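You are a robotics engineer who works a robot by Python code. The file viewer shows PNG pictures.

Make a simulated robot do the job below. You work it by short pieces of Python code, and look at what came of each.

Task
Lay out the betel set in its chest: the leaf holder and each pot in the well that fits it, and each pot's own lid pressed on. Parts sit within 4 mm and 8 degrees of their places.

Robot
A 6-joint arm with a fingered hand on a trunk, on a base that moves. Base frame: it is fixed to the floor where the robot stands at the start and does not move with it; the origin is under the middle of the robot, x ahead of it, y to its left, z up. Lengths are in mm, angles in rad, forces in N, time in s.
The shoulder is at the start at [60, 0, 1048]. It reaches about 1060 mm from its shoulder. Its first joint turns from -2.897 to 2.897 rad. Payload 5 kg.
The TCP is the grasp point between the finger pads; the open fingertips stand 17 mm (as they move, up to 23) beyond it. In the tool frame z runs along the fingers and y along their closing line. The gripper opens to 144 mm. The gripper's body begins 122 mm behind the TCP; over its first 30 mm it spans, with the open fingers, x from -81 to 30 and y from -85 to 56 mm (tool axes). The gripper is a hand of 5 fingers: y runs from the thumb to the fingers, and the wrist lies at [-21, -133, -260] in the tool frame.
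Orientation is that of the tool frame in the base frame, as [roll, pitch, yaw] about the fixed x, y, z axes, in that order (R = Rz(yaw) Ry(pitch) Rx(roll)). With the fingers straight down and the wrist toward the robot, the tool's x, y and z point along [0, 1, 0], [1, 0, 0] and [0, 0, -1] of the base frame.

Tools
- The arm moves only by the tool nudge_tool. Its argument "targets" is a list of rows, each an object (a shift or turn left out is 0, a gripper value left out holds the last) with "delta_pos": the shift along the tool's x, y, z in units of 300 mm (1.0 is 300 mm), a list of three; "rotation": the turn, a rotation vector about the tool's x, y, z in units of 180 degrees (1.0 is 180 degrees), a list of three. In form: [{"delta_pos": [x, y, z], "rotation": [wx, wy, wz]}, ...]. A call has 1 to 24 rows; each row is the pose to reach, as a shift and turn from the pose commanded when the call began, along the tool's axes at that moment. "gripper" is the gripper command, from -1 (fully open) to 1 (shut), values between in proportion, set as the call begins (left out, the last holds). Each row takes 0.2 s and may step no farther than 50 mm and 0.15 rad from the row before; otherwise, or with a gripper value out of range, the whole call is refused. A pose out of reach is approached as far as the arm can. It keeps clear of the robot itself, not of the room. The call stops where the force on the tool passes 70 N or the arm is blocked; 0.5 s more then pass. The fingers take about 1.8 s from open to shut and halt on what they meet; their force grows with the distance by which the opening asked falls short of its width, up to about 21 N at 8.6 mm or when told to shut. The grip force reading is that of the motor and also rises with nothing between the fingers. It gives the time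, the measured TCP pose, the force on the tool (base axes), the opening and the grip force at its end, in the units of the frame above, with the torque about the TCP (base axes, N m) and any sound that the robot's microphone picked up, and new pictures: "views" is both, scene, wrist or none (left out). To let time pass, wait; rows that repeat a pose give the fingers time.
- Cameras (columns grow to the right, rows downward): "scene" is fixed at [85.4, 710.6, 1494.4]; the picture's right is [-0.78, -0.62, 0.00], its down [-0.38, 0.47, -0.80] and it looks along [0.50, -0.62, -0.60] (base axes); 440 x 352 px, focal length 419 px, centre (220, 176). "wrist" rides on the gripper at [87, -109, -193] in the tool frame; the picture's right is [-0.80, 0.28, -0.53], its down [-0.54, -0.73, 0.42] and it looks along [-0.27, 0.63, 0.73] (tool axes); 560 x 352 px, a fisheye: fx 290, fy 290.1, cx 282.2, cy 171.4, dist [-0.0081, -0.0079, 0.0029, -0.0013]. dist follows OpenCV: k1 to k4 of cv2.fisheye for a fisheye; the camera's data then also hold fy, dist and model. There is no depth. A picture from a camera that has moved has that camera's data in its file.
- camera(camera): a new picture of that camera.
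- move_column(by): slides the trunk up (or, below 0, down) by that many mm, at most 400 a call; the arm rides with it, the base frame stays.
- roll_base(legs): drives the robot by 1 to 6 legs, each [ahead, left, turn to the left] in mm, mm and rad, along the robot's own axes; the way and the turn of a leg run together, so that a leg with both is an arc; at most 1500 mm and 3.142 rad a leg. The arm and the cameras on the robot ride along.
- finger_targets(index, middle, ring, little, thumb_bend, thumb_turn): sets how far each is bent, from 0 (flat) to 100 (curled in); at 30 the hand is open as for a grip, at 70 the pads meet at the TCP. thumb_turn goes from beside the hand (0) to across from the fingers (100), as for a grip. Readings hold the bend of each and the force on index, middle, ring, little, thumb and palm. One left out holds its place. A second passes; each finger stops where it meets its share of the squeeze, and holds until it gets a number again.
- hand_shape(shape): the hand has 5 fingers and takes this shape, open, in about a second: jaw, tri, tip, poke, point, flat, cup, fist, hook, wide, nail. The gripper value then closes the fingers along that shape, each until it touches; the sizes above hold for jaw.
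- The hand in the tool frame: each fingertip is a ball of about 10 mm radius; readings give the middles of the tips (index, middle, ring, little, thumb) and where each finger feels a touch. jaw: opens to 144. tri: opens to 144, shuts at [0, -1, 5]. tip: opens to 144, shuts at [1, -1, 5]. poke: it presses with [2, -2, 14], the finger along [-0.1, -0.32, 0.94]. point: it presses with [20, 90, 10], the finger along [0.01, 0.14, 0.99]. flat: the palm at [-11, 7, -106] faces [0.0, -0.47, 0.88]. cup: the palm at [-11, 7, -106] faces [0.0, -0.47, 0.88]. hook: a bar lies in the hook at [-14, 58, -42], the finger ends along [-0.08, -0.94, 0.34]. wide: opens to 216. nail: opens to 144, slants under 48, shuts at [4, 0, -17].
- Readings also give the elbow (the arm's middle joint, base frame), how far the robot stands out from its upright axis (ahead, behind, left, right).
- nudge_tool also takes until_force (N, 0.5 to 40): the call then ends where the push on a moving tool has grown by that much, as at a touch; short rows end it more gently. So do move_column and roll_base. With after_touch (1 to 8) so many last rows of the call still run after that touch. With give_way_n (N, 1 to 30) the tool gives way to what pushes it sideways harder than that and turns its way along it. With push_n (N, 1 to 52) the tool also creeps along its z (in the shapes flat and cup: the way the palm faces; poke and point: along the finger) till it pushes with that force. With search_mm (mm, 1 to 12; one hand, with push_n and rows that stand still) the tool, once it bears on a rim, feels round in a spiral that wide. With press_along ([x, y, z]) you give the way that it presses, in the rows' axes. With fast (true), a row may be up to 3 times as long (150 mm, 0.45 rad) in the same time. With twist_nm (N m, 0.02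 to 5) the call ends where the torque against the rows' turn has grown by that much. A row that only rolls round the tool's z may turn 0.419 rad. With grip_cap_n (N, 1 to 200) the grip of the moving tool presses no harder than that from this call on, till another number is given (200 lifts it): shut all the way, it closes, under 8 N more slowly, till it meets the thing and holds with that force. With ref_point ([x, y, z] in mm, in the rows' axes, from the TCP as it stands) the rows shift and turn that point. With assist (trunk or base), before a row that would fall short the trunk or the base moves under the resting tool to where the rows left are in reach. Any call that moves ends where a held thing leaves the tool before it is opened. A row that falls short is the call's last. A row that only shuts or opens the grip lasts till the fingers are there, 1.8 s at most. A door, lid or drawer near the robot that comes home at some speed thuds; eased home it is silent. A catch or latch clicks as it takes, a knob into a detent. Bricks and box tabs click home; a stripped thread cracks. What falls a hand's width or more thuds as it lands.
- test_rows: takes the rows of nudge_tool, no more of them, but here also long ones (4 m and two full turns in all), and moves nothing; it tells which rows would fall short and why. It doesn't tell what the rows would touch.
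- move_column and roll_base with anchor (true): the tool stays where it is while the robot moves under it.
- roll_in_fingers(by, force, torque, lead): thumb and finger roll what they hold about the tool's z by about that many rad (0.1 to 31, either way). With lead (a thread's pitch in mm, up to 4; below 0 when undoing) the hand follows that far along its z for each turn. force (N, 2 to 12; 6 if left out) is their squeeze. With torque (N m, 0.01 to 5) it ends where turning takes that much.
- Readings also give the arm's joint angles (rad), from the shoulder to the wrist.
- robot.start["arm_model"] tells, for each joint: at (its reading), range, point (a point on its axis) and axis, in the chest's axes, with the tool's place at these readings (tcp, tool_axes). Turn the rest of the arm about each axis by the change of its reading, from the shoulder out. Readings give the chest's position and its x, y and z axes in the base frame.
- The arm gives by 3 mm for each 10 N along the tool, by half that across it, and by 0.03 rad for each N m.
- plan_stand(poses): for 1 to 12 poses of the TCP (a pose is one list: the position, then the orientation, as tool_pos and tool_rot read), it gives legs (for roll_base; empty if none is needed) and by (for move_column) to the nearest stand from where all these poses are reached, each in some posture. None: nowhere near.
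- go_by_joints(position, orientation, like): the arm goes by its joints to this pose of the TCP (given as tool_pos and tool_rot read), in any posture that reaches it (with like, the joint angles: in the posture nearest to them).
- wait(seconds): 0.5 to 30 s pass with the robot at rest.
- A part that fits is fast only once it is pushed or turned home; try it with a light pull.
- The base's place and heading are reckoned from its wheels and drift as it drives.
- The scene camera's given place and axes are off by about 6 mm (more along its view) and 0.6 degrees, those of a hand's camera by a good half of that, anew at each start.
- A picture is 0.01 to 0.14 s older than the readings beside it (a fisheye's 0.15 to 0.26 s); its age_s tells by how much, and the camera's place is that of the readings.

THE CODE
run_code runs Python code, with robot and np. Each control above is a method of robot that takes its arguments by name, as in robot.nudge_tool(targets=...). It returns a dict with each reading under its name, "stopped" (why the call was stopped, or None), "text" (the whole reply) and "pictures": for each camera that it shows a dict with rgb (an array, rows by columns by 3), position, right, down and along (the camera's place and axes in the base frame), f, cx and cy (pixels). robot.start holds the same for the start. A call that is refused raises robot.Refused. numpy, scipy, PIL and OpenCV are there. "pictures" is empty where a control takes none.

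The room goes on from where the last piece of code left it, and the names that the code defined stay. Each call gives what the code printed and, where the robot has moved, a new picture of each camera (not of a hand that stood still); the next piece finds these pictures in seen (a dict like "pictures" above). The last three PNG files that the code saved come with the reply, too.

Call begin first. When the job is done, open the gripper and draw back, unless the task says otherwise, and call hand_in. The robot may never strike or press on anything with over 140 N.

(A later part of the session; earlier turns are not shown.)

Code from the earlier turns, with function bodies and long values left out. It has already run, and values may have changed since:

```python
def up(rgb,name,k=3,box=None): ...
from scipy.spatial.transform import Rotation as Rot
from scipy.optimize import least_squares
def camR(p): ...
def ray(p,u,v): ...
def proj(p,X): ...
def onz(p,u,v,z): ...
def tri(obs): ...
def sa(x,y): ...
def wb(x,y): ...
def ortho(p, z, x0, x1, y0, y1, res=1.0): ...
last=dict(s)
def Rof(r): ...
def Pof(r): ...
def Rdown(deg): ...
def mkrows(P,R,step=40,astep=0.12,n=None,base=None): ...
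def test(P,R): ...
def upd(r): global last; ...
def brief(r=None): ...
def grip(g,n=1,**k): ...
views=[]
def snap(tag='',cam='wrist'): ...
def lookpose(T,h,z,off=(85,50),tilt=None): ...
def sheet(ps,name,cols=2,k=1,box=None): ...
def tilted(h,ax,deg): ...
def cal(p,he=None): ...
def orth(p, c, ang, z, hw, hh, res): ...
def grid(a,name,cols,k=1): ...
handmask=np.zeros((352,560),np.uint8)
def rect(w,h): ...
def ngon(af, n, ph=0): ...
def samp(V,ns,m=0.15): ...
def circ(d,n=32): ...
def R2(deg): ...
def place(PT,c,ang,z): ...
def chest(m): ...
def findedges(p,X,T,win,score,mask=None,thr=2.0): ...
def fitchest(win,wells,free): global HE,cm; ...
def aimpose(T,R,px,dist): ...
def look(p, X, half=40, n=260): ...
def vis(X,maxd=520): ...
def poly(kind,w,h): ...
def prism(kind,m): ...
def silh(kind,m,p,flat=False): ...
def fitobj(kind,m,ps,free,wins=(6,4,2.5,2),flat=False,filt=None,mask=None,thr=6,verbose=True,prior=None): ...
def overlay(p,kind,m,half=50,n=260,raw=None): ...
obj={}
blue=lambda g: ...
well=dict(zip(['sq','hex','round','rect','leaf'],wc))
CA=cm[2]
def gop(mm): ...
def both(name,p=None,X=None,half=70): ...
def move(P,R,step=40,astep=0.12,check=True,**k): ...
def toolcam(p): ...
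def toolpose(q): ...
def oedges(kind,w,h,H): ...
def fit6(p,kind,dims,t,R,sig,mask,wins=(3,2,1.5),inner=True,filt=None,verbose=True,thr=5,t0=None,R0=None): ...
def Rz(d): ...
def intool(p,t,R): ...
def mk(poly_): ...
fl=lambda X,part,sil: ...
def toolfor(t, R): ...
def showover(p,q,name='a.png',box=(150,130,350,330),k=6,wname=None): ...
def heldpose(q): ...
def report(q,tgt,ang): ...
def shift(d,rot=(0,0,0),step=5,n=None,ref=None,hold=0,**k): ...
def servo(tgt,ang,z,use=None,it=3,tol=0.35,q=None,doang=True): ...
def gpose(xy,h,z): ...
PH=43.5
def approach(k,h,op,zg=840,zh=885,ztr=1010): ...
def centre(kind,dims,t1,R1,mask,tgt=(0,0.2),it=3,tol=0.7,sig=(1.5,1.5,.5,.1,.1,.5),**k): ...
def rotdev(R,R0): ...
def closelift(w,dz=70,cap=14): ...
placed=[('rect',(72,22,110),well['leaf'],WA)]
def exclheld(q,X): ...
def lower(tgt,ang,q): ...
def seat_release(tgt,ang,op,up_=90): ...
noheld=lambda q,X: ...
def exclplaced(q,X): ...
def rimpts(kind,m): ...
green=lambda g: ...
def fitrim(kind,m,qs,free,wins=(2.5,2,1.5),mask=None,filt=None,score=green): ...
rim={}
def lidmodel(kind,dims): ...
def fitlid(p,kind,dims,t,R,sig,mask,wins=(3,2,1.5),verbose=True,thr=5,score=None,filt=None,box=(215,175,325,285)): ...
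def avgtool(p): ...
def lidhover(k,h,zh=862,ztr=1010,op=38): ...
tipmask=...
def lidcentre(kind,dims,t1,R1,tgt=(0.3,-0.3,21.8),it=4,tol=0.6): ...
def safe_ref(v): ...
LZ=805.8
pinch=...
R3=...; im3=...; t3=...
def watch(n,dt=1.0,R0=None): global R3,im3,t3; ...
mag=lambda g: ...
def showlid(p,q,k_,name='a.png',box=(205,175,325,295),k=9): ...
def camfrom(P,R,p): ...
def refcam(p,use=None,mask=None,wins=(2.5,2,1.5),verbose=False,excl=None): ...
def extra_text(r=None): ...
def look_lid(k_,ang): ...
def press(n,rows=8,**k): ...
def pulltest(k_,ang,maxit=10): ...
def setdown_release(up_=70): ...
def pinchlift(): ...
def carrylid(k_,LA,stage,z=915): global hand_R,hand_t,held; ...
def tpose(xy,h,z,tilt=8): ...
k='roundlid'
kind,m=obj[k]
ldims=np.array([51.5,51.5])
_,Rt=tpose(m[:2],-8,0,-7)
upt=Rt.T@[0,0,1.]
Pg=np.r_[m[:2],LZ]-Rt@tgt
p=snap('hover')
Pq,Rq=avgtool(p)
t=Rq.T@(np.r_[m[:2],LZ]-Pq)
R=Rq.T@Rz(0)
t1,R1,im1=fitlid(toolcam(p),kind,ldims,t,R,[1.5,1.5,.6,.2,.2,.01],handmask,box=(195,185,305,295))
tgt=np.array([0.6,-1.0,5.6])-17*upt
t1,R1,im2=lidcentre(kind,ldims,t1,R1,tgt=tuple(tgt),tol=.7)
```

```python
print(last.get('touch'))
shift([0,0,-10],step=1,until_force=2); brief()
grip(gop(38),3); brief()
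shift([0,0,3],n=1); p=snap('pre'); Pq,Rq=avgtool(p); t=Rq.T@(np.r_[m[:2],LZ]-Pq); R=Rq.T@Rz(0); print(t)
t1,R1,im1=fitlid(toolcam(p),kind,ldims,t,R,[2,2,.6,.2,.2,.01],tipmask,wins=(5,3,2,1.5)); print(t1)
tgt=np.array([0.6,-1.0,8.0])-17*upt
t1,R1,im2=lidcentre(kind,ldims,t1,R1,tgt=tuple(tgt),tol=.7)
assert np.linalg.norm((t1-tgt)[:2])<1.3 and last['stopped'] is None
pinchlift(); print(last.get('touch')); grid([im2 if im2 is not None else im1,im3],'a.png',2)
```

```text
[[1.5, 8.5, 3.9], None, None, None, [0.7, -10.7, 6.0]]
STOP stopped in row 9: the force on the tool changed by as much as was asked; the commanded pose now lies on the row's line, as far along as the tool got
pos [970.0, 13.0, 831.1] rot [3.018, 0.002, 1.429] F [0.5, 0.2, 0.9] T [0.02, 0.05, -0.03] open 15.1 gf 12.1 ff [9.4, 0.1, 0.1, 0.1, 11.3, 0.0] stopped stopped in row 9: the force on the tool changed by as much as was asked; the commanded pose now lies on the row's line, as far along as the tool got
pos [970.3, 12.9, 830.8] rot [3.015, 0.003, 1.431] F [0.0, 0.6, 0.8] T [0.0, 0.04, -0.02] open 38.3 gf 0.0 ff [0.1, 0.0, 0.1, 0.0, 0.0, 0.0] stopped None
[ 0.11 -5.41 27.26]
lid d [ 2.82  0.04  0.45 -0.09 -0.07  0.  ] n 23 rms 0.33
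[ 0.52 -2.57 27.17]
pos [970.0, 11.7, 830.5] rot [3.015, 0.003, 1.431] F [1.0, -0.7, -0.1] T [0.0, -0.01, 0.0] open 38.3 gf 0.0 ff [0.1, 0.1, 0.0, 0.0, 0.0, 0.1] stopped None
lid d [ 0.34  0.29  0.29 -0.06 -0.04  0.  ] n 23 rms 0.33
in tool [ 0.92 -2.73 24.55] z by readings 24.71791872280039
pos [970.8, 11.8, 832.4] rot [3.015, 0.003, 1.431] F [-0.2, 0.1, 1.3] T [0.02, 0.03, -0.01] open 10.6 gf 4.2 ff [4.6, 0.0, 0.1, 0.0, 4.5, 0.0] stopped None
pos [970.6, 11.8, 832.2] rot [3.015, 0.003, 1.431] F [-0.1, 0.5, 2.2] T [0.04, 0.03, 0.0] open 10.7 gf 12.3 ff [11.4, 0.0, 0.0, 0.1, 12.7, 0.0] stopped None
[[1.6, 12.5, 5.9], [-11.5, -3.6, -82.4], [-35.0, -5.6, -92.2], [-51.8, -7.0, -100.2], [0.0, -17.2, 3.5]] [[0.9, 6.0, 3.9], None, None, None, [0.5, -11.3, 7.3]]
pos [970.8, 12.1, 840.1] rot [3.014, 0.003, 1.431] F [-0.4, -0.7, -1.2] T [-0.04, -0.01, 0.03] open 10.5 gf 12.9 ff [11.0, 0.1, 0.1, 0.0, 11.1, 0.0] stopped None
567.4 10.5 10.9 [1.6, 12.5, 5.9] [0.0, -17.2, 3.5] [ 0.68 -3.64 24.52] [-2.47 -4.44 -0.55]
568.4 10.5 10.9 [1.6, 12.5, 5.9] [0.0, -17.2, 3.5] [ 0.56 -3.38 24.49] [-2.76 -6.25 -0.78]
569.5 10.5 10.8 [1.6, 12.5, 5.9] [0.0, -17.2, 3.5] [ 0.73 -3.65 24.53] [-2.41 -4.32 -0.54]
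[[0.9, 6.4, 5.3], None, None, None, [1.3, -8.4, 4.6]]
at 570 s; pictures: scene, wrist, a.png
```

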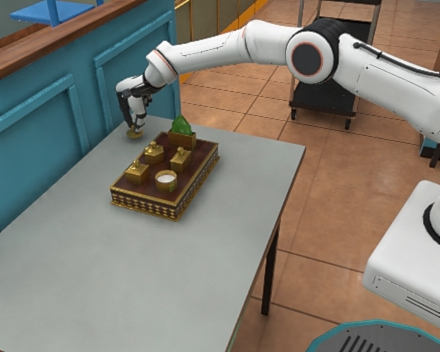

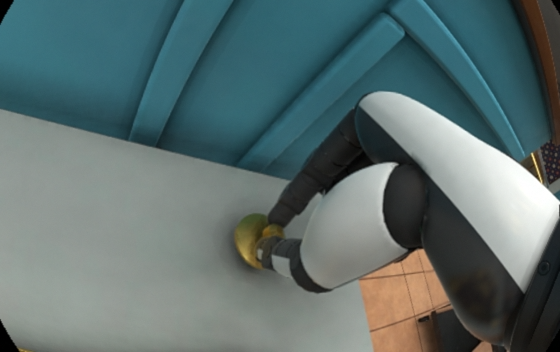

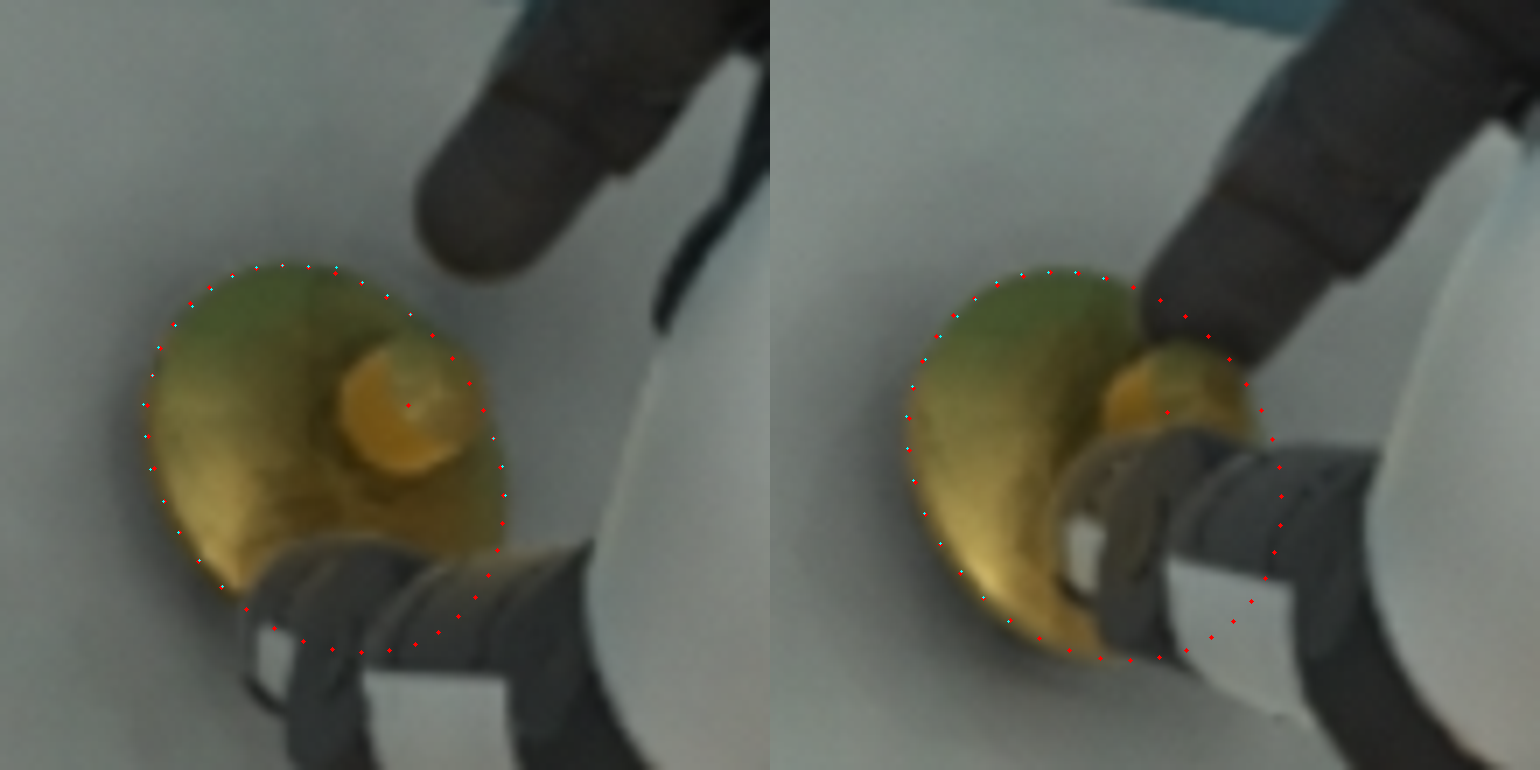

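```python
pre=[v for v in views if v['tag']=='pre'][-1]
for dd in (51.5,52.3):
    for v in (pre,views[-1],views[-2]):
        tb,Rb,_=fitlid(toolcam(v),kind,[dd,dd],t1,R1,[1,1.5,.5,5,4,.01],pinch,wins=(5,3,2,1.5),verbose=False); print(dd,v['tag'],tb,rotdev(Rb,R1))
```

```text
51.5 pre [ 0.46 -1.95 24.55] [-1.21 -4.98 -0.62]
51.5 lift [ 0.73 -3.65 24.53] [-2.41 -4.32 -0.54]
51.5 lift [ 0.56 -3.38 24.49] [-2.76 -6.25 -0.78]
52.3 pre [ 0.04 -1.92 24.53] [-0.37 -5.33 -0.66]
52.3 lift [ 0.29 -3.55 24.52] [-1.37 -5.   -0.62]
52.3 lift [ 0.12 -3.29 24.48] [-1.83 -6.78 -0.84]
at 570 s; pictures: none, as the robot has not moved
```

```python
hand_t=np.array([1.0,-4.1,24.5]); hand_R=Rot.from_rotvec(np.radians([-1.3,0,0])).as_matrix()@R1; held=(kind,(51.5,51.5,10))
ref3=(t3.copy(),R3.copy())
shift([0,0,60],step=12); move(*toolfor([960,14,950],Rz(0)),step=15)
LA=8.0
move(*toolfor([860,130,950],Rz(LA)),step=25,astep=.06)
watch(2,.5); imS=im3
openrims=[]
move(*toolfor([*rim['round'][:2],945],Rz(LA)),step=20,astep=.08)
move(*toolfor([*rim['round'][:2],893],Rz(LA)),step=8,until_force=3)
p,q=servo(rim['round'],LA,889,it=3,tol=.5); showlid(p,q,'round'); print(last['fingertips'][0],last['fingertips'][4]); grid([imS],'b.png',1)
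```

```text
575.3 9.5 11.4 [1.9, 14.4, 5.8] [0.7, -17.5, 4.0] [ 0.66 -3.77 24.51] [-2.84 -2.1  -0.26]
576.3 9.5 11.4 [1.9, 14.4, 5.8] [0.7, -17.5, 4.0] [ 0.75 -3.85 24.51] [-2.54 -1.4  -0.17]
refcam [-1.25  0.47 -0.97  0.82  0.55  0.65] n 47 rms 0.14
held bottom [677.7  168.91 894.07] err [-1.58 -0.44] rot err [0.11 0.15 0.1 ] tool by chest [679.36 167.88 918.86]
refcam [-1.52  0.1  -0.76  0.22  0.81  0.33] n 47 rms 0.12
held bottom [679.88 168.83 888.63] err [ 0.61 -0.52] rot err [0.13 0.2  0.09] tool by chest [681.57 167.8  913.41]
refcam [-0.82  0.64 -0.79  1.42  0.33  1.08] n 47 rms 0.16
held bottom [678.7  169.18 889.56] err [-0.57 -0.17] rot err [0.09 0.13 0.15] tool by chest [680.37 168.17 914.35]
refcam [-1.25  0.67 -0.65  1.31  0.56  0.41] n 46 rms 0.11
held bottom [679.11 169.37 889.19] err [-0.16  0.02] rot err [0.08 0.15 0.14] tool by chest [680.78 168.36 913.98]
[1.9, 14.4, 5.8] [0.7, -17.5, 4.0]
at 586 s; pictures: scene, wrist, a.png, b.png
```

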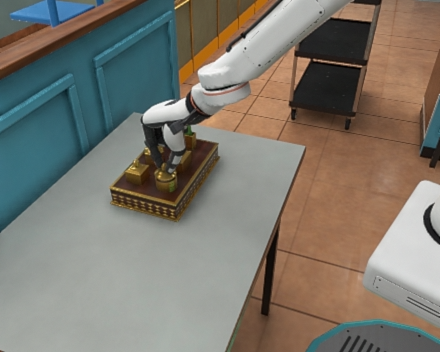

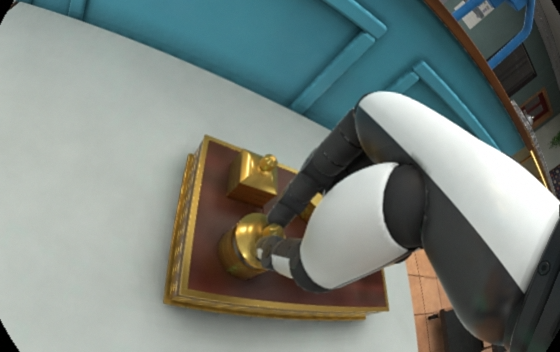

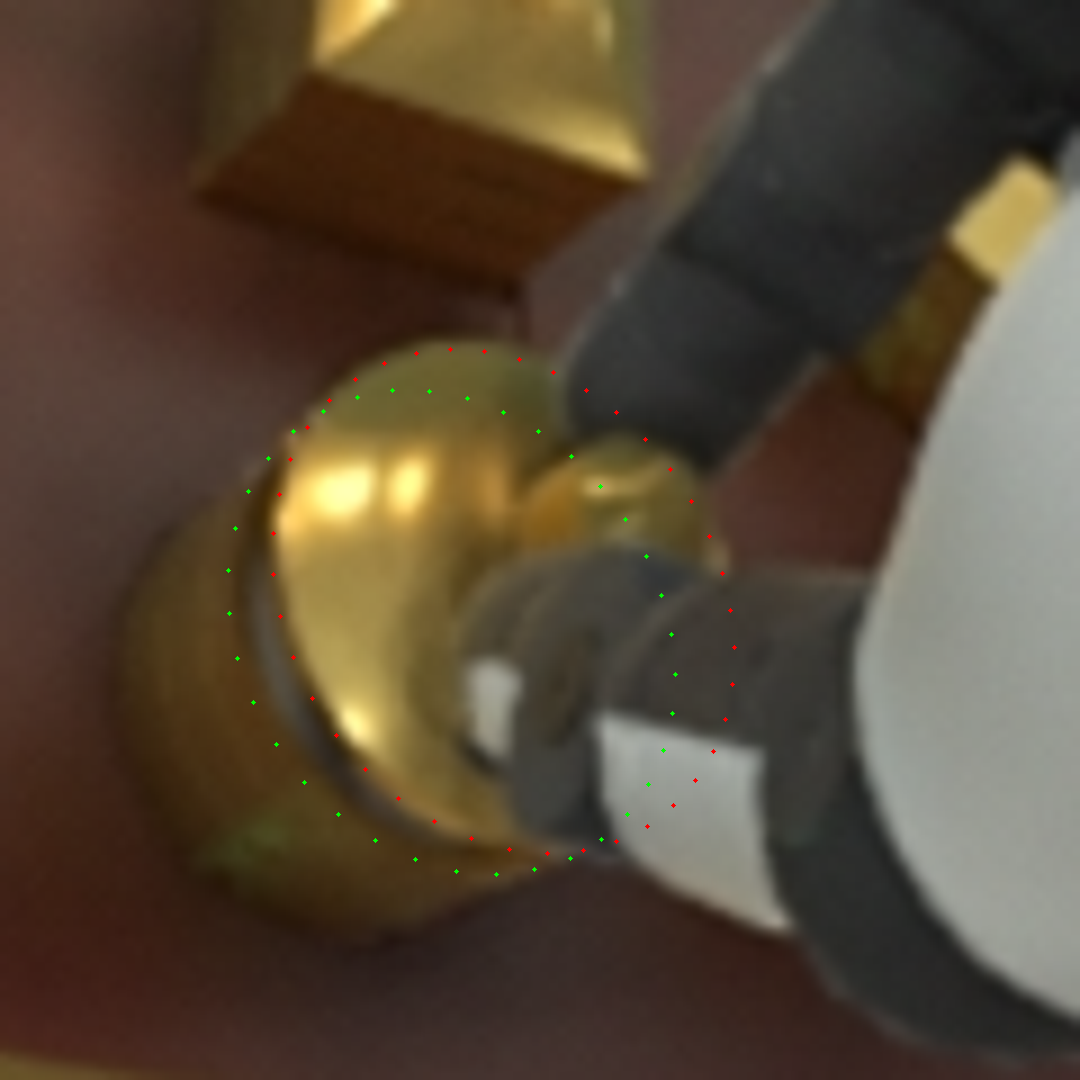

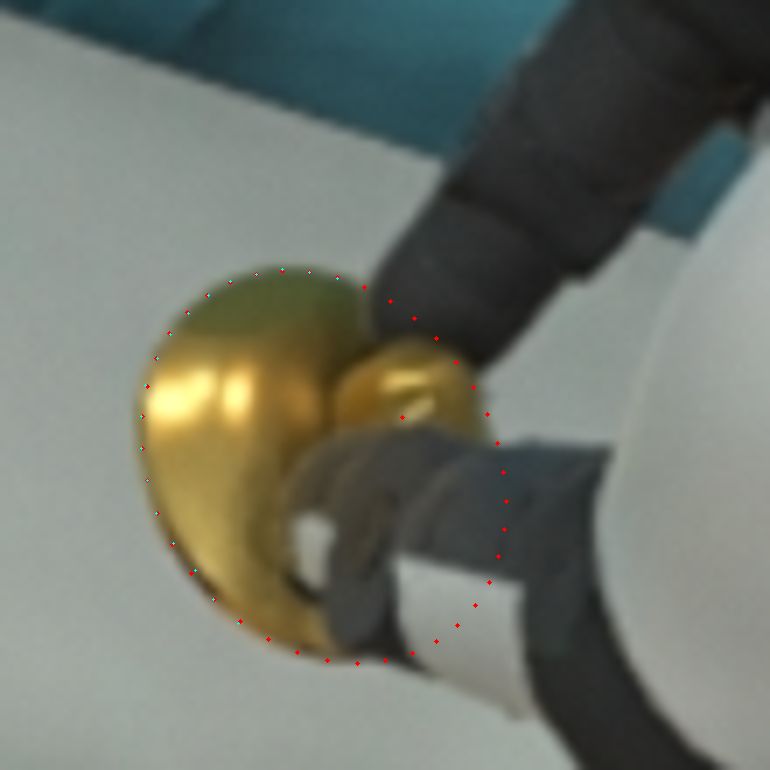

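```python
hand_t=np.array([0.85,-3.75,24.5])
t,R=heldpose(q); d=rim['round'][:2]-t[:2]; print(d)
r=shift([d[0]*.7,d[1]*.7,-12],step=0.8,until_force=3); brief()
p,q=look_lid('round',LA); t,R=heldpose(q)
if t[2]<883.2 and np.linalg.norm(t[:2]-rim['round'][:2])<1.5:
    press(8); r=press(15,rows=10); snapped='snap' in r['text']
    p,q=look_lid('round',LA); extra_text()
```

```text
[-0.19  0.13]
STOP stopped in row 9: the force on the tool changed by as much as was asked; the commanded pose now lies on the row's line, as far along as the tool got
pos [680.3, 169.1, 911.0] rot [3.042, -0.002, 1.573] F [-0.9, -0.4, 1.1] T [-0.01, 0.01, 0.02] open 10.3 gf 12.3 ff [11.4, 0.0, 0.0, 0.0, 11.9, 0.1] stopped stopped in row 9: the force on the tool changed by as much as was asked; the commanded pose now lies on the row's line, as far along as the tool got
meanF [-0.42, 0.23, 0.83] [1.3, 13.5, 5.7] [0.7, -17.5, 4.0]
held bottom [679.72 169.32 885.45] err [ 0.44 -0.03] rot err [0.15 0.13 0.13] tool by chest [681.03 168.43 910.2 ]
at 588 s; pictures: scene, wrist, a.png
```

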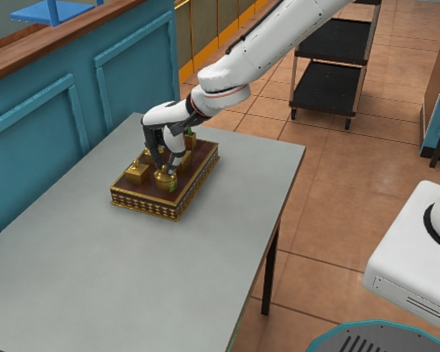

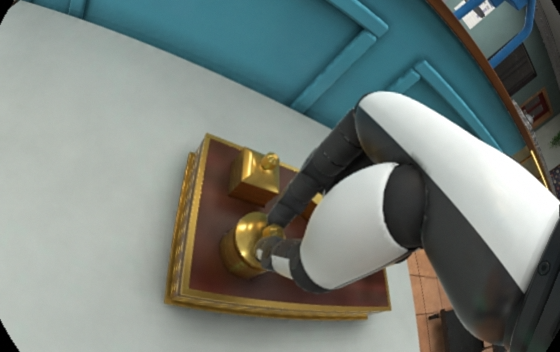

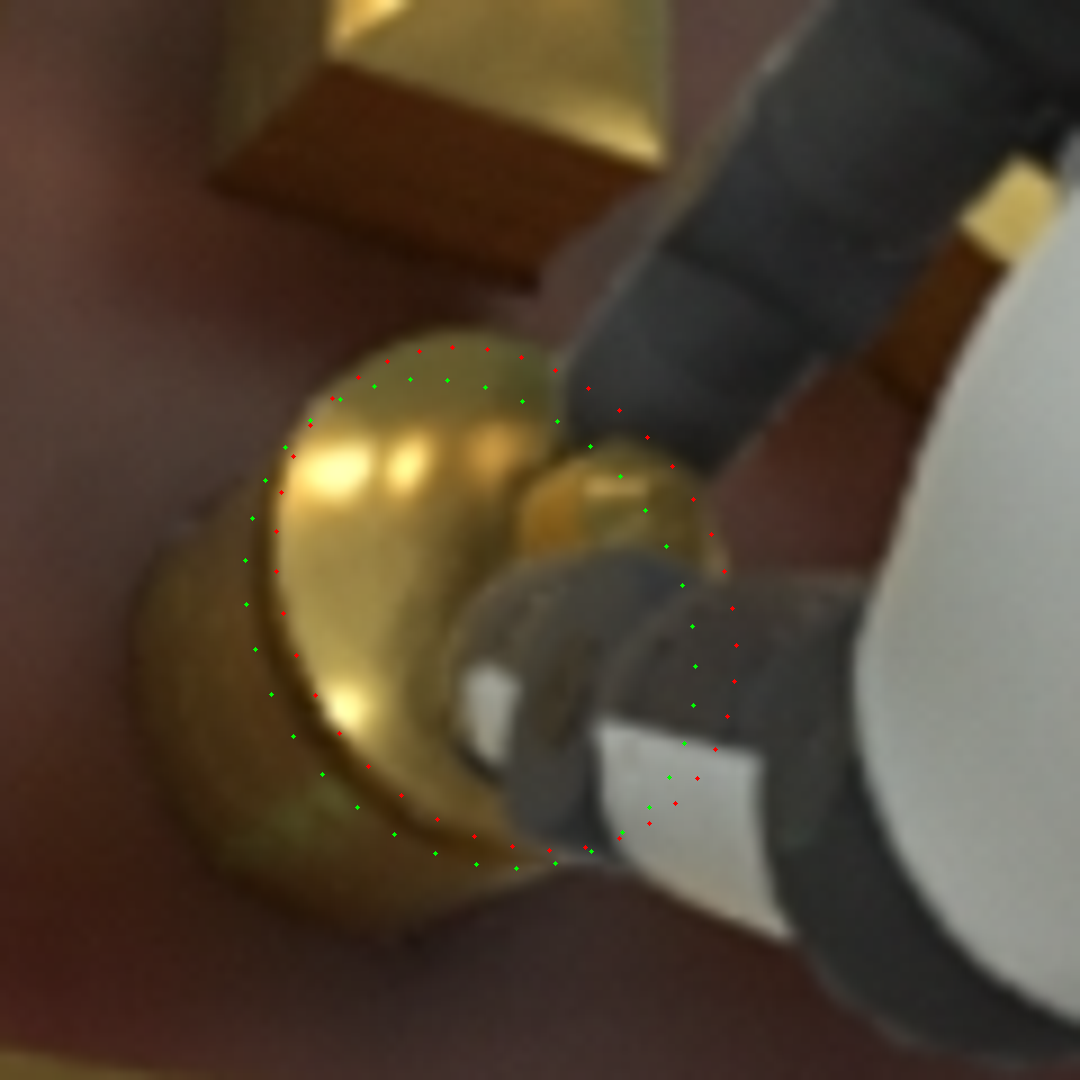

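```python
shift([-1.3,-0.1,1.2],n=2)
p,q=look_lid('round',LA); showlid(p,q,'round','b.png')
r=shift([0,0,-9],step=0.8,until_force=3); brief()
p,q=look_lid('round',LA); t,R=heldpose(q)
```

```text
meanF [0.57, 0.18, -0.51] [1.3, 13.5, 5.7] [0.7, -17.5, 4.0]
held bottom [678.02 169.68 886.15] err [-1.25  0.33] rot err [0.11 0.19 0.14] tool by chest [679.36 168.81 910.9 ]
STOP stopped in row 7: the force on the tool changed by as much as was asked; the commanded pose now lies on the row's line, as far along as the tool got
pos [680.1, 169.8, 909.8] rot [3.042, -0.002, 1.573] F [0.5, -0.3, 0.4] T [0.03, -0.01, 0.0] open 10.3 gf 11.8 ff [11.6, 0.1, 0.0, 0.0, 12.0, 0.0] stopped stopped in row 7: the force on the tool changed by as much as was asked; the commanded pose now lies on the row's line, as far along as the tool got
meanF [-0.52, 0.1, 1.06] [1.3, 13.5, 5.7] [2.0, -16.5, 4.5]
held bottom [678.69 169.21 884.34] err [-0.58 -0.14] rot err [0.09 0.17 0.13] tool by chest [680.02 168.34 909.09]
at 592 s; pictures: scene, wrist, b.png, a.png
```

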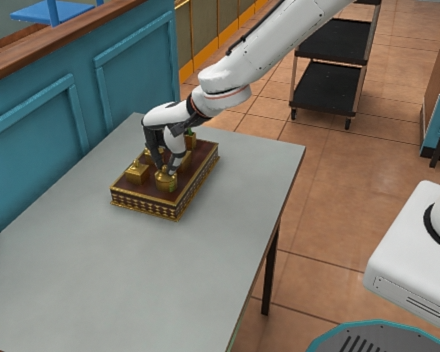

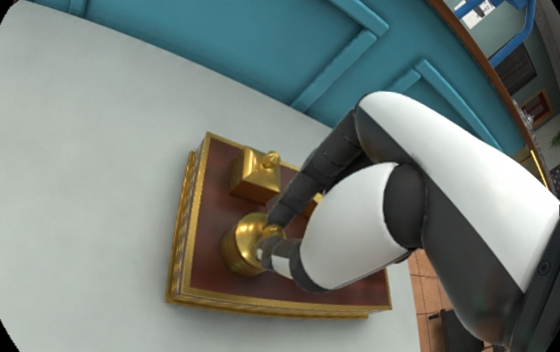

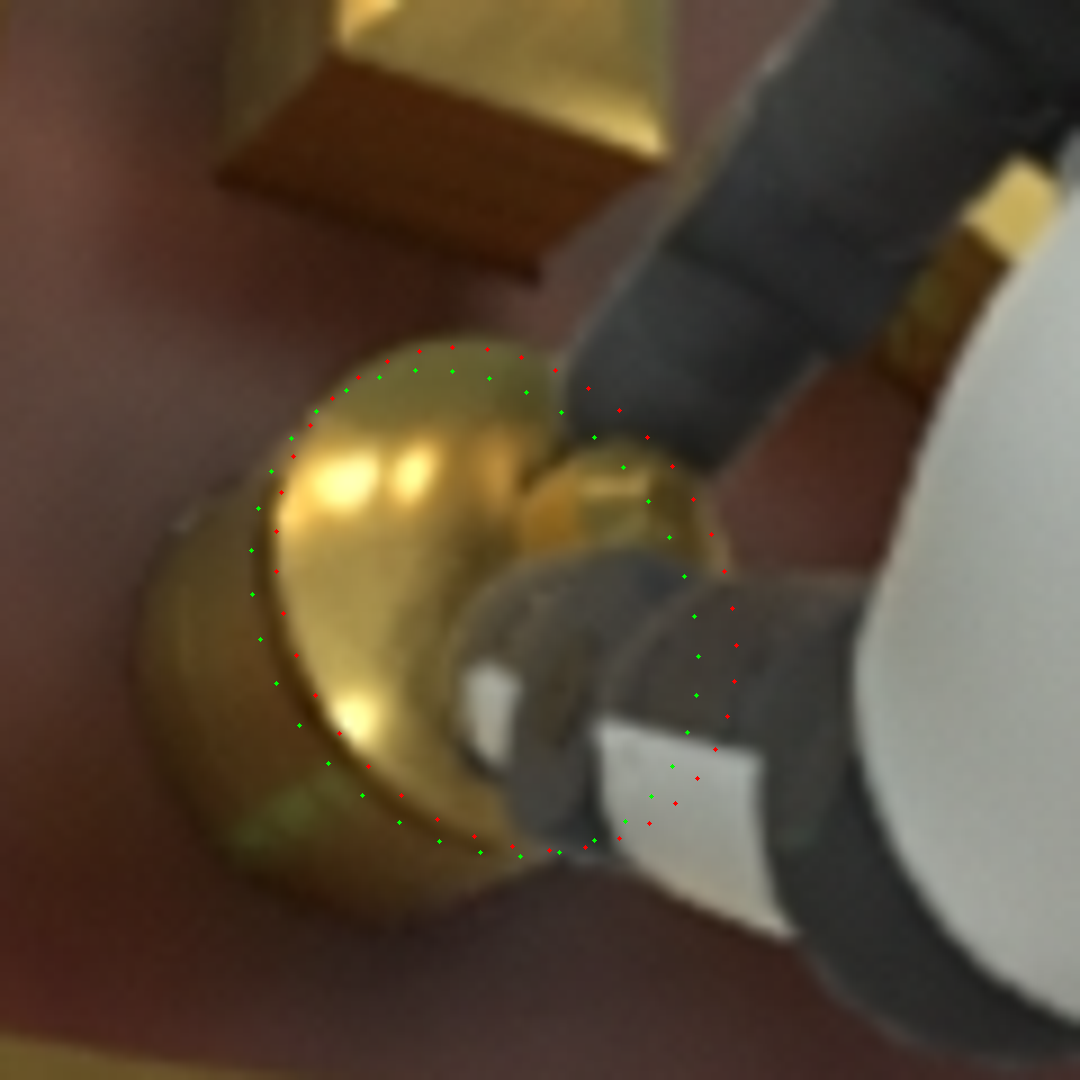

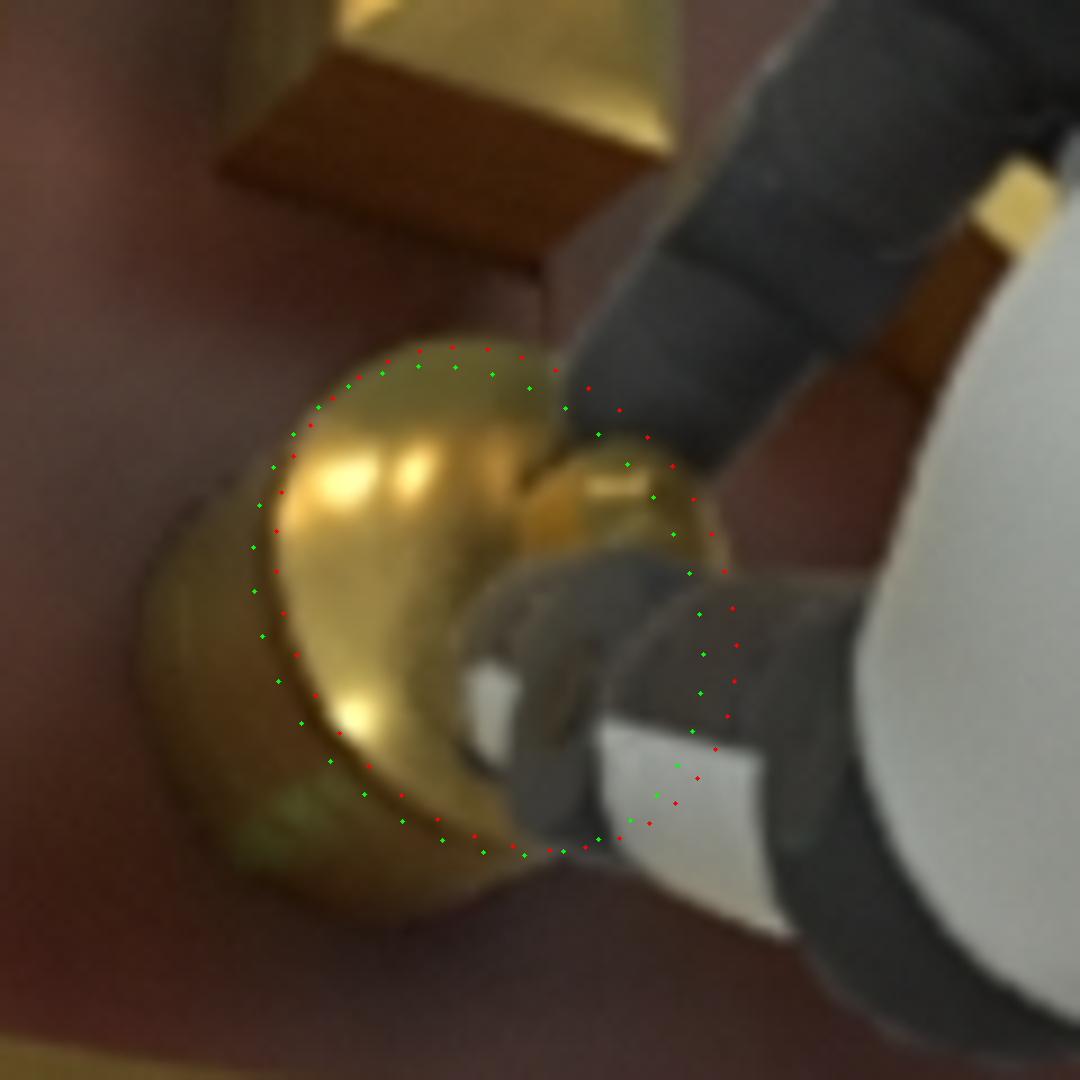

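```python
pb=views[-1]
press(4,rows=6)
p,q=look_lid('round',LA)
for v in views[-6:]:
    tb,Rb,_=fitlid(toolcam(v),kind,[52.3,52.3],hand_t,hand_R,[.5,.7,.3,4,4,.01],pinch,wins=(2.5,2,1.5),score=green,verbose=False); print(v['tag'],tb,rotdev(Rb,hand_R))
sheet([pb,p],'b.png',2,8,(215,195,305,285))
```

```text
pos [680.4, 168.8, 908.6] rot [3.042, -0.002, 1.573] F [-1.3, -0.3, 3.4] T [-0.04, 0.04, 0.0] open 10.3 gf 11.5 ff [11.3, 0.0, 0.0, 0.1, 12.2, 0.0] stopped None
  >> ['mean force: [-0.4, 0.03, 2.74]']
meanF [-0.98, -0.4, 3.04] [1.3, 13.5, 5.7] [-0.6, -17.1, 4.6]
held bottom [678.58 168.99 883.5 ] err [-0.69 -0.36] rot err [0.17 0.11 0.15] tool by chest [679.88 168.09 908.25]
over [ 0.65 -3.42 24.42] [0.46 1.98 0.2 ]
over [ 0.72 -3.31 24.42] [0.67 1.32 0.13]
in [ 0.98 -2.92 24.49] [-1.46  1.76  0.18]
in [ 0.51 -3.06 24.48] [-0.77  0.46  0.05]
in [ 0.42 -2.9  24.48] [-0.94  0.31  0.03]
in [ 0.39 -2.63 24.49] [-1.02  0.99  0.1 ]
at 594 s; pictures: scene, wrist, a.png, b.png
```

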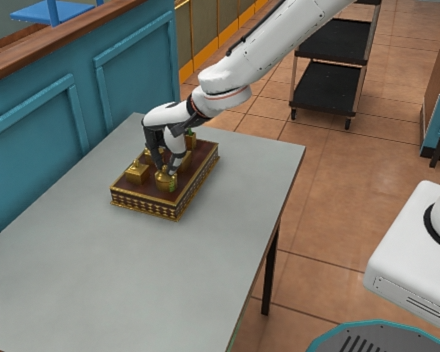

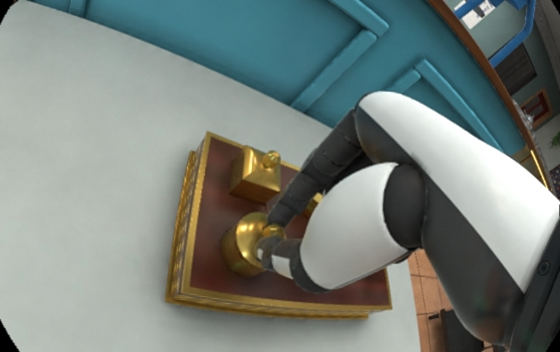

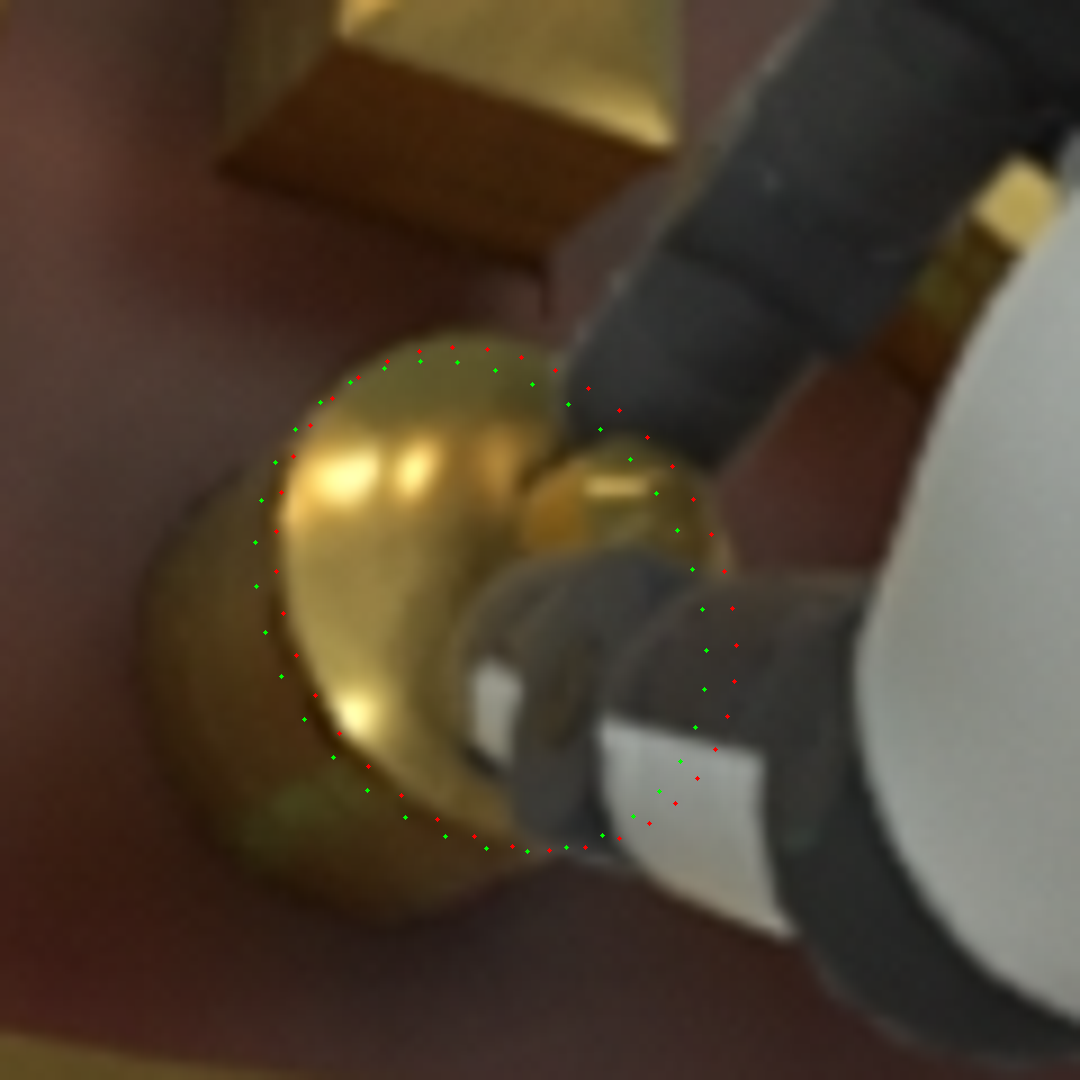

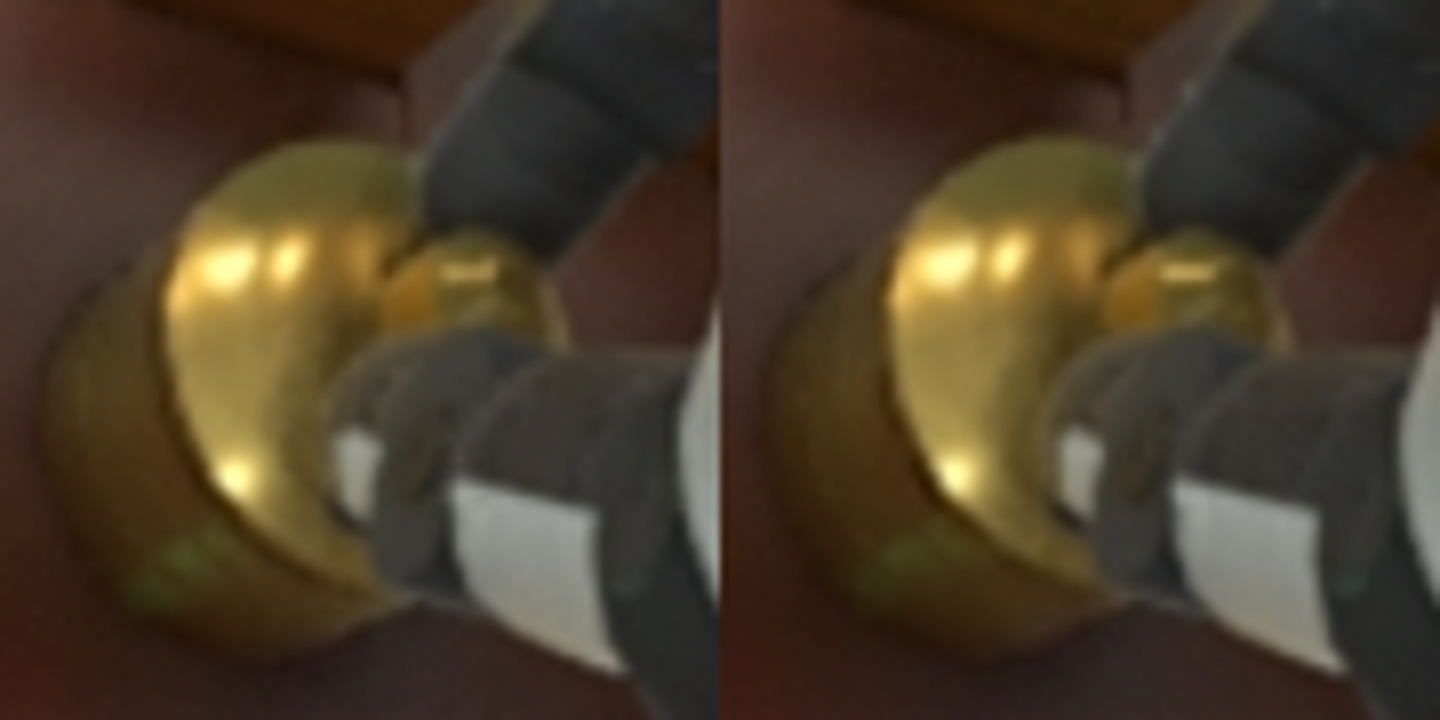

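```python
shift([0,0,1.2],n=1); upd(robot.wait(seconds=1)); print(last['mean force'])
grip(gop(20),2); grip(gop(38),2); brief(); extra_text()
p=snap('rel'); q=refcam(p,excl=exclheld); showlid(p,q,'round','b.png')
shift([0,0,25],step=5); shift([0,0,55],step=15)
placed[4]=('round',(52,52,PH+10),well['round'],CA)
def survey(lst):
    n=len(views)
    for T,h,z,off,tl in lst:
        P,R=lookpose(T,h,z,off); R=R@Rot.from_rotvec([np.radians(tl),0,0]).as_matrix()
        try: move(P,R)
        except RuntimeError: continue
        snap('pots')
    return views[n:]
W=well['round']
vs=survey([(W,-30,985,(85,30),0),(W,10,985,(85,-60),0),(W,55,985,(90,20),0),(W,-70,985,(90,30),0)])
grid([look(v,[*W,880],45,390)[0] for v in vs],'a.png',4)
```

```text
[0.32, 0.57, 1.42]
pos [680.4, 169.0, 908.0] rot [3.042, -0.002, 1.573] F [-0.1, 0.0, -1.4] T [0.0, 0.01, -0.04] open 36.0 gf 0.1 ff [0.1, 0.0, 0.1, 0.0, 0.0, 0.0] stopped None
  >> ['mean force: [-0.07, 0.12, 0.02]']
at 613 s; pictures: scene, wrist, b.png, a.png
```

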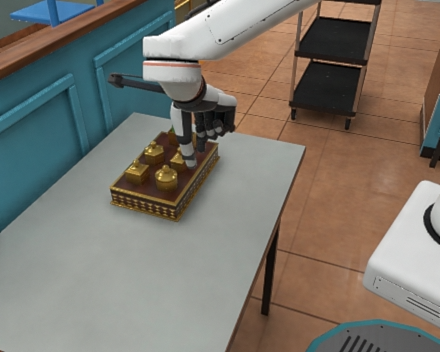

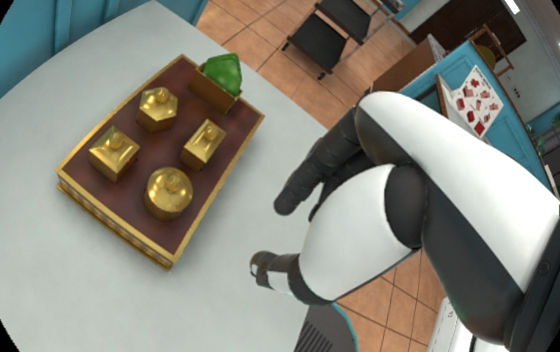

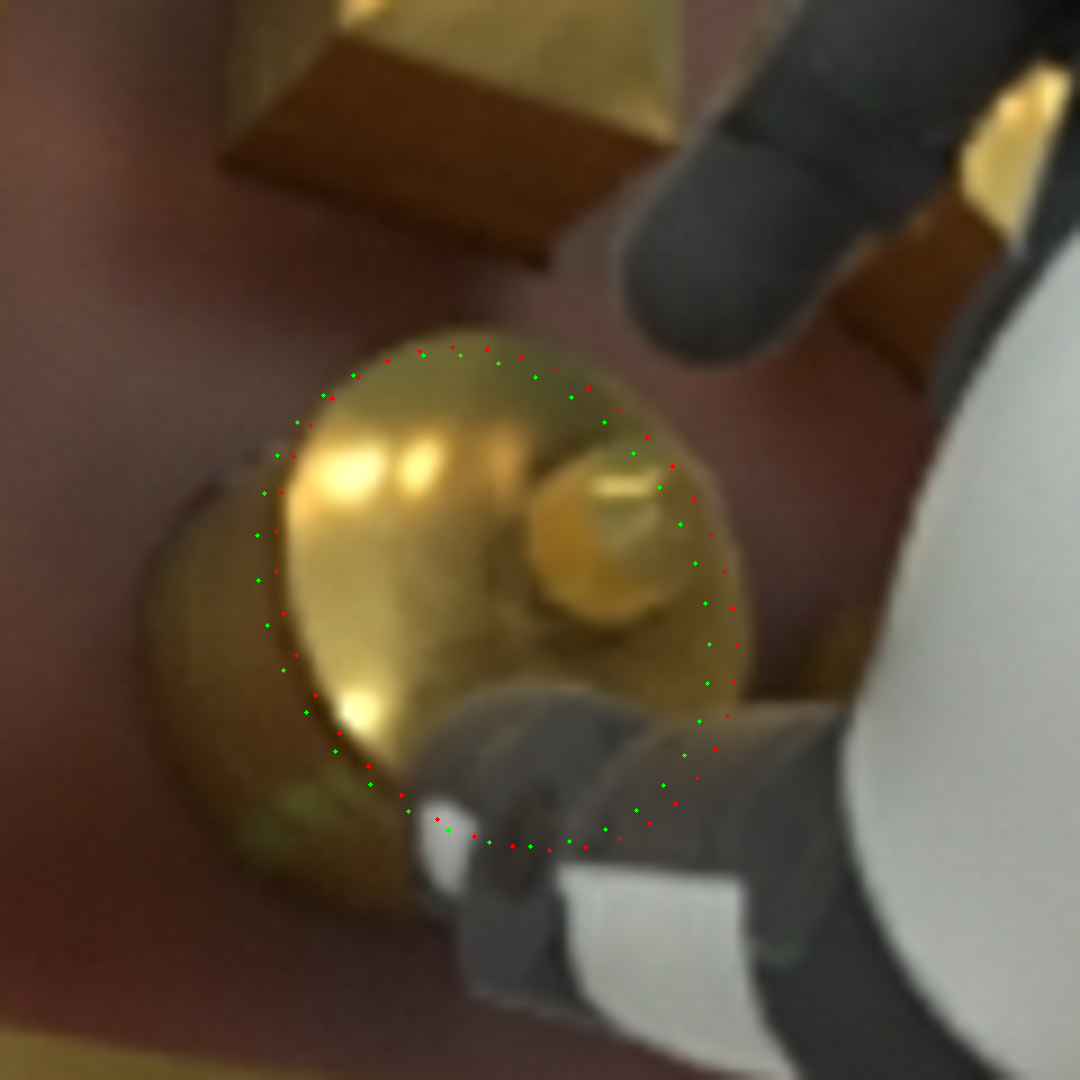

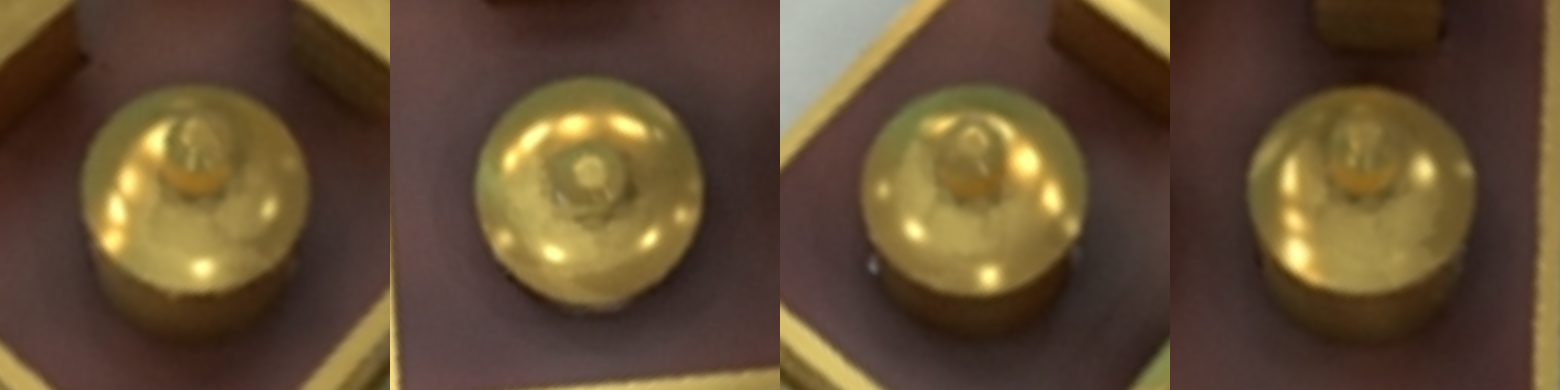

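```python
def fitplate(kind,m,qs,free,wins=(3,2,1.5),mask=None):
    # m: x,y,ang,z,w,h,tx,ty
    m=np.array(m,float)
    def pts(m):
        X,T=lidmodel(kind,m[4:6]); R=Rot.from_rotvec(np.radians([m[6],m[7],0])).as_matrix()@Rz(m[2]); return X@R.T+[m[0],m[1],m[3]],T@R.T
    for win in wins:
        X,T=pts(m); obs=[]
        for q in qs:
            ok,e,n,b=findedges(q,X,T,win,green,mask=mask,thr=8)
            kn=proj(q,[m[0],m[1],m[3]+19])[0]; ok&=np.linalg.norm(e-kn,axis=1)>290*11/np.linalg.norm(q['position']-[m[0],m[1],m[3]])
            obs.append((q,ok,e,n))
        def res(x,split=False):
            mm=m.copy();mm[free]=x;X=pts(mm)[0]
            o=[((proj(q,X[ok])-e[ok])*n[ok]).sum(1) for q,ok,e,n in obs if ok.any()]
            return o if split else np.concatenate(o)
        r=least_squares(res,m[free],loss='soft_l1',f_scale=.3); m[free]=r.x
    print(kind,m,'off well',m[:2]-well[kind],'rms',np.array([np.sqrt(np.mean(a**2)) for a in res(r.x,True)])); return m
def measure(vs):
    qs=[refcam(v,excl=exclplaced,verbose=True) for v in vs]
    return {k_:fitplate(k_,[*rim[k_][:2],rim[k_][2],882,w,h,0,0],qs,fr) for k_,w,h,fr in [('sq',43.5,43.5,[0,1,2,3,4,6,7]),('hex',48.5,48.5,[0,1,2,3,4,6,7]),('rect',57.5,33.5,[0,1,2,3,4,5,6,7]),('round',52,52,[0,1,3,4,6,7])]},qs
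M,qs=measure(vs)
```

```text
refcam [-0.4   0.3   1.75  0.16 -0.33  0.43] n 72 rms 0.11
refcam [-0.3   0.27 -0.86  0.21 -0.06 -0.46] n 81 rms 0.08
refcam [-0.97 -0.36 -1.77  0.02  0.5  -0.32] n 66 rms 0.10
refcam [ 0.54  0.68 -0.21  0.87  0.05 -0.63] n 104 rms 0.10
sq [753.15 193.17 -72.65 882.8   42.84  43.5    0.08  -1.2 ] off well [0.04 0.83] rms [0.26 0.11 0.12 0.13]
hex [779.27 110.38 -71.63 882.34  48.09  48.5   -0.71   0.21] off well [ 0.57 -0.22] rms [0.14 0.33 0.2  0.22]
rect [704.78  88.13 -72.71 882.52  57.08  33.31  -0.57  -0.26] off well [0.15 0.94] rms [0.1  0.19 0.09 0.21]
round [678.73 168.61 -72.49 884.57  51.58  52.     0.39  -2.15] off well [-0.11 -0.37] rms [0.14 0.24 0.11 0.19]
at 613 s; pictures: none, as the robot has not moved
```

```python
mr=M['round']; Rl=Rot.from_rotvec(np.radians([mr[6],mr[7],0])).as_matrix(); knob=np.array([mr[0],mr[1],mr[3]])+Rl@[0,0,17]
Rt=Rdown(10); want=np.array([0.7,-1.2,6.5]); Pk=knob-Rt@want; print(knob,Pk)
move(Pk+[0,0,70],Rt); move(Pk+[0,0,25],Rt,step=10,until_force=3); move(Pk+[0,0,3],Rt,step=5,until_force=3)
for i in range(4):
    p=snap('pre'); q=refcam(p,excl=exclplaced); Pq,Rq=toolpose(q); d=Pk-Pq; print('tool',Pq,'d',d)
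    if np.linalg.norm(d[:2])<0.6 and abs(d[2])<0.9: break
    shift(d,until_force=3)
hand_t=Rq.T@(np.array([mr[0],mr[1],mr[3]])-Pq); hand_R=Rq.T@Rl@Rz(LA); print(hand_t)
showlid(p,q,'round','b.png')
grip(gop(23),2); grip(1,3,grip_cap_n=4); brief(); grip(1,3,grip_cap_n=12); brief(); print(last.get('touch'))
p,q=look_lid('round',LA)
```

```text
[678.09 168.49 901.56] [679.4  168.01 908.06]
tool [680.66 168.7  911.45] d [-1.27 -0.69 -3.39]
tool [679.59 167.62 907.5 ] d [-0.19  0.39  0.56]
[ 1.11 -0.63 22.93]
pos [679.4, 167.5, 907.4] rot [-3.141, -0.002, 1.744] F [-0.5, -1.0, 1.0] T [-0.01, -0.03, -0.02] open 12.5 gf 3.6 ff [3.8, 0.0, 0.0, 0.0, 4.0, 0.1] stopped None
pos [679.7, 167.6, 907.4] rot [3.14, -0.002, 1.741] F [0.1, 0.0, -0.1] T [0.06, -0.07, 0.0] open 13.5 gf 11.5 ff [11.2, 0.0, 0.0, 0.0, 10.8, 0.1] stopped None
[[1.9, 10.1, 9.0], None, None, None, [0.6, -6.0, 4.4]]
meanF [0.08, 0.03, 0.45] [0.6, 14.0, 4.5] [0.0, -15.9, 4.6]
held bottom [679.09 168.66 884.72] err [-0.19 -0.69] rot err [ 0.44 -2.29 -0.05] tool by chest [679.89 167.65 907.65]
at 626 s; pictures: scene, wrist, b.png, a.png
```

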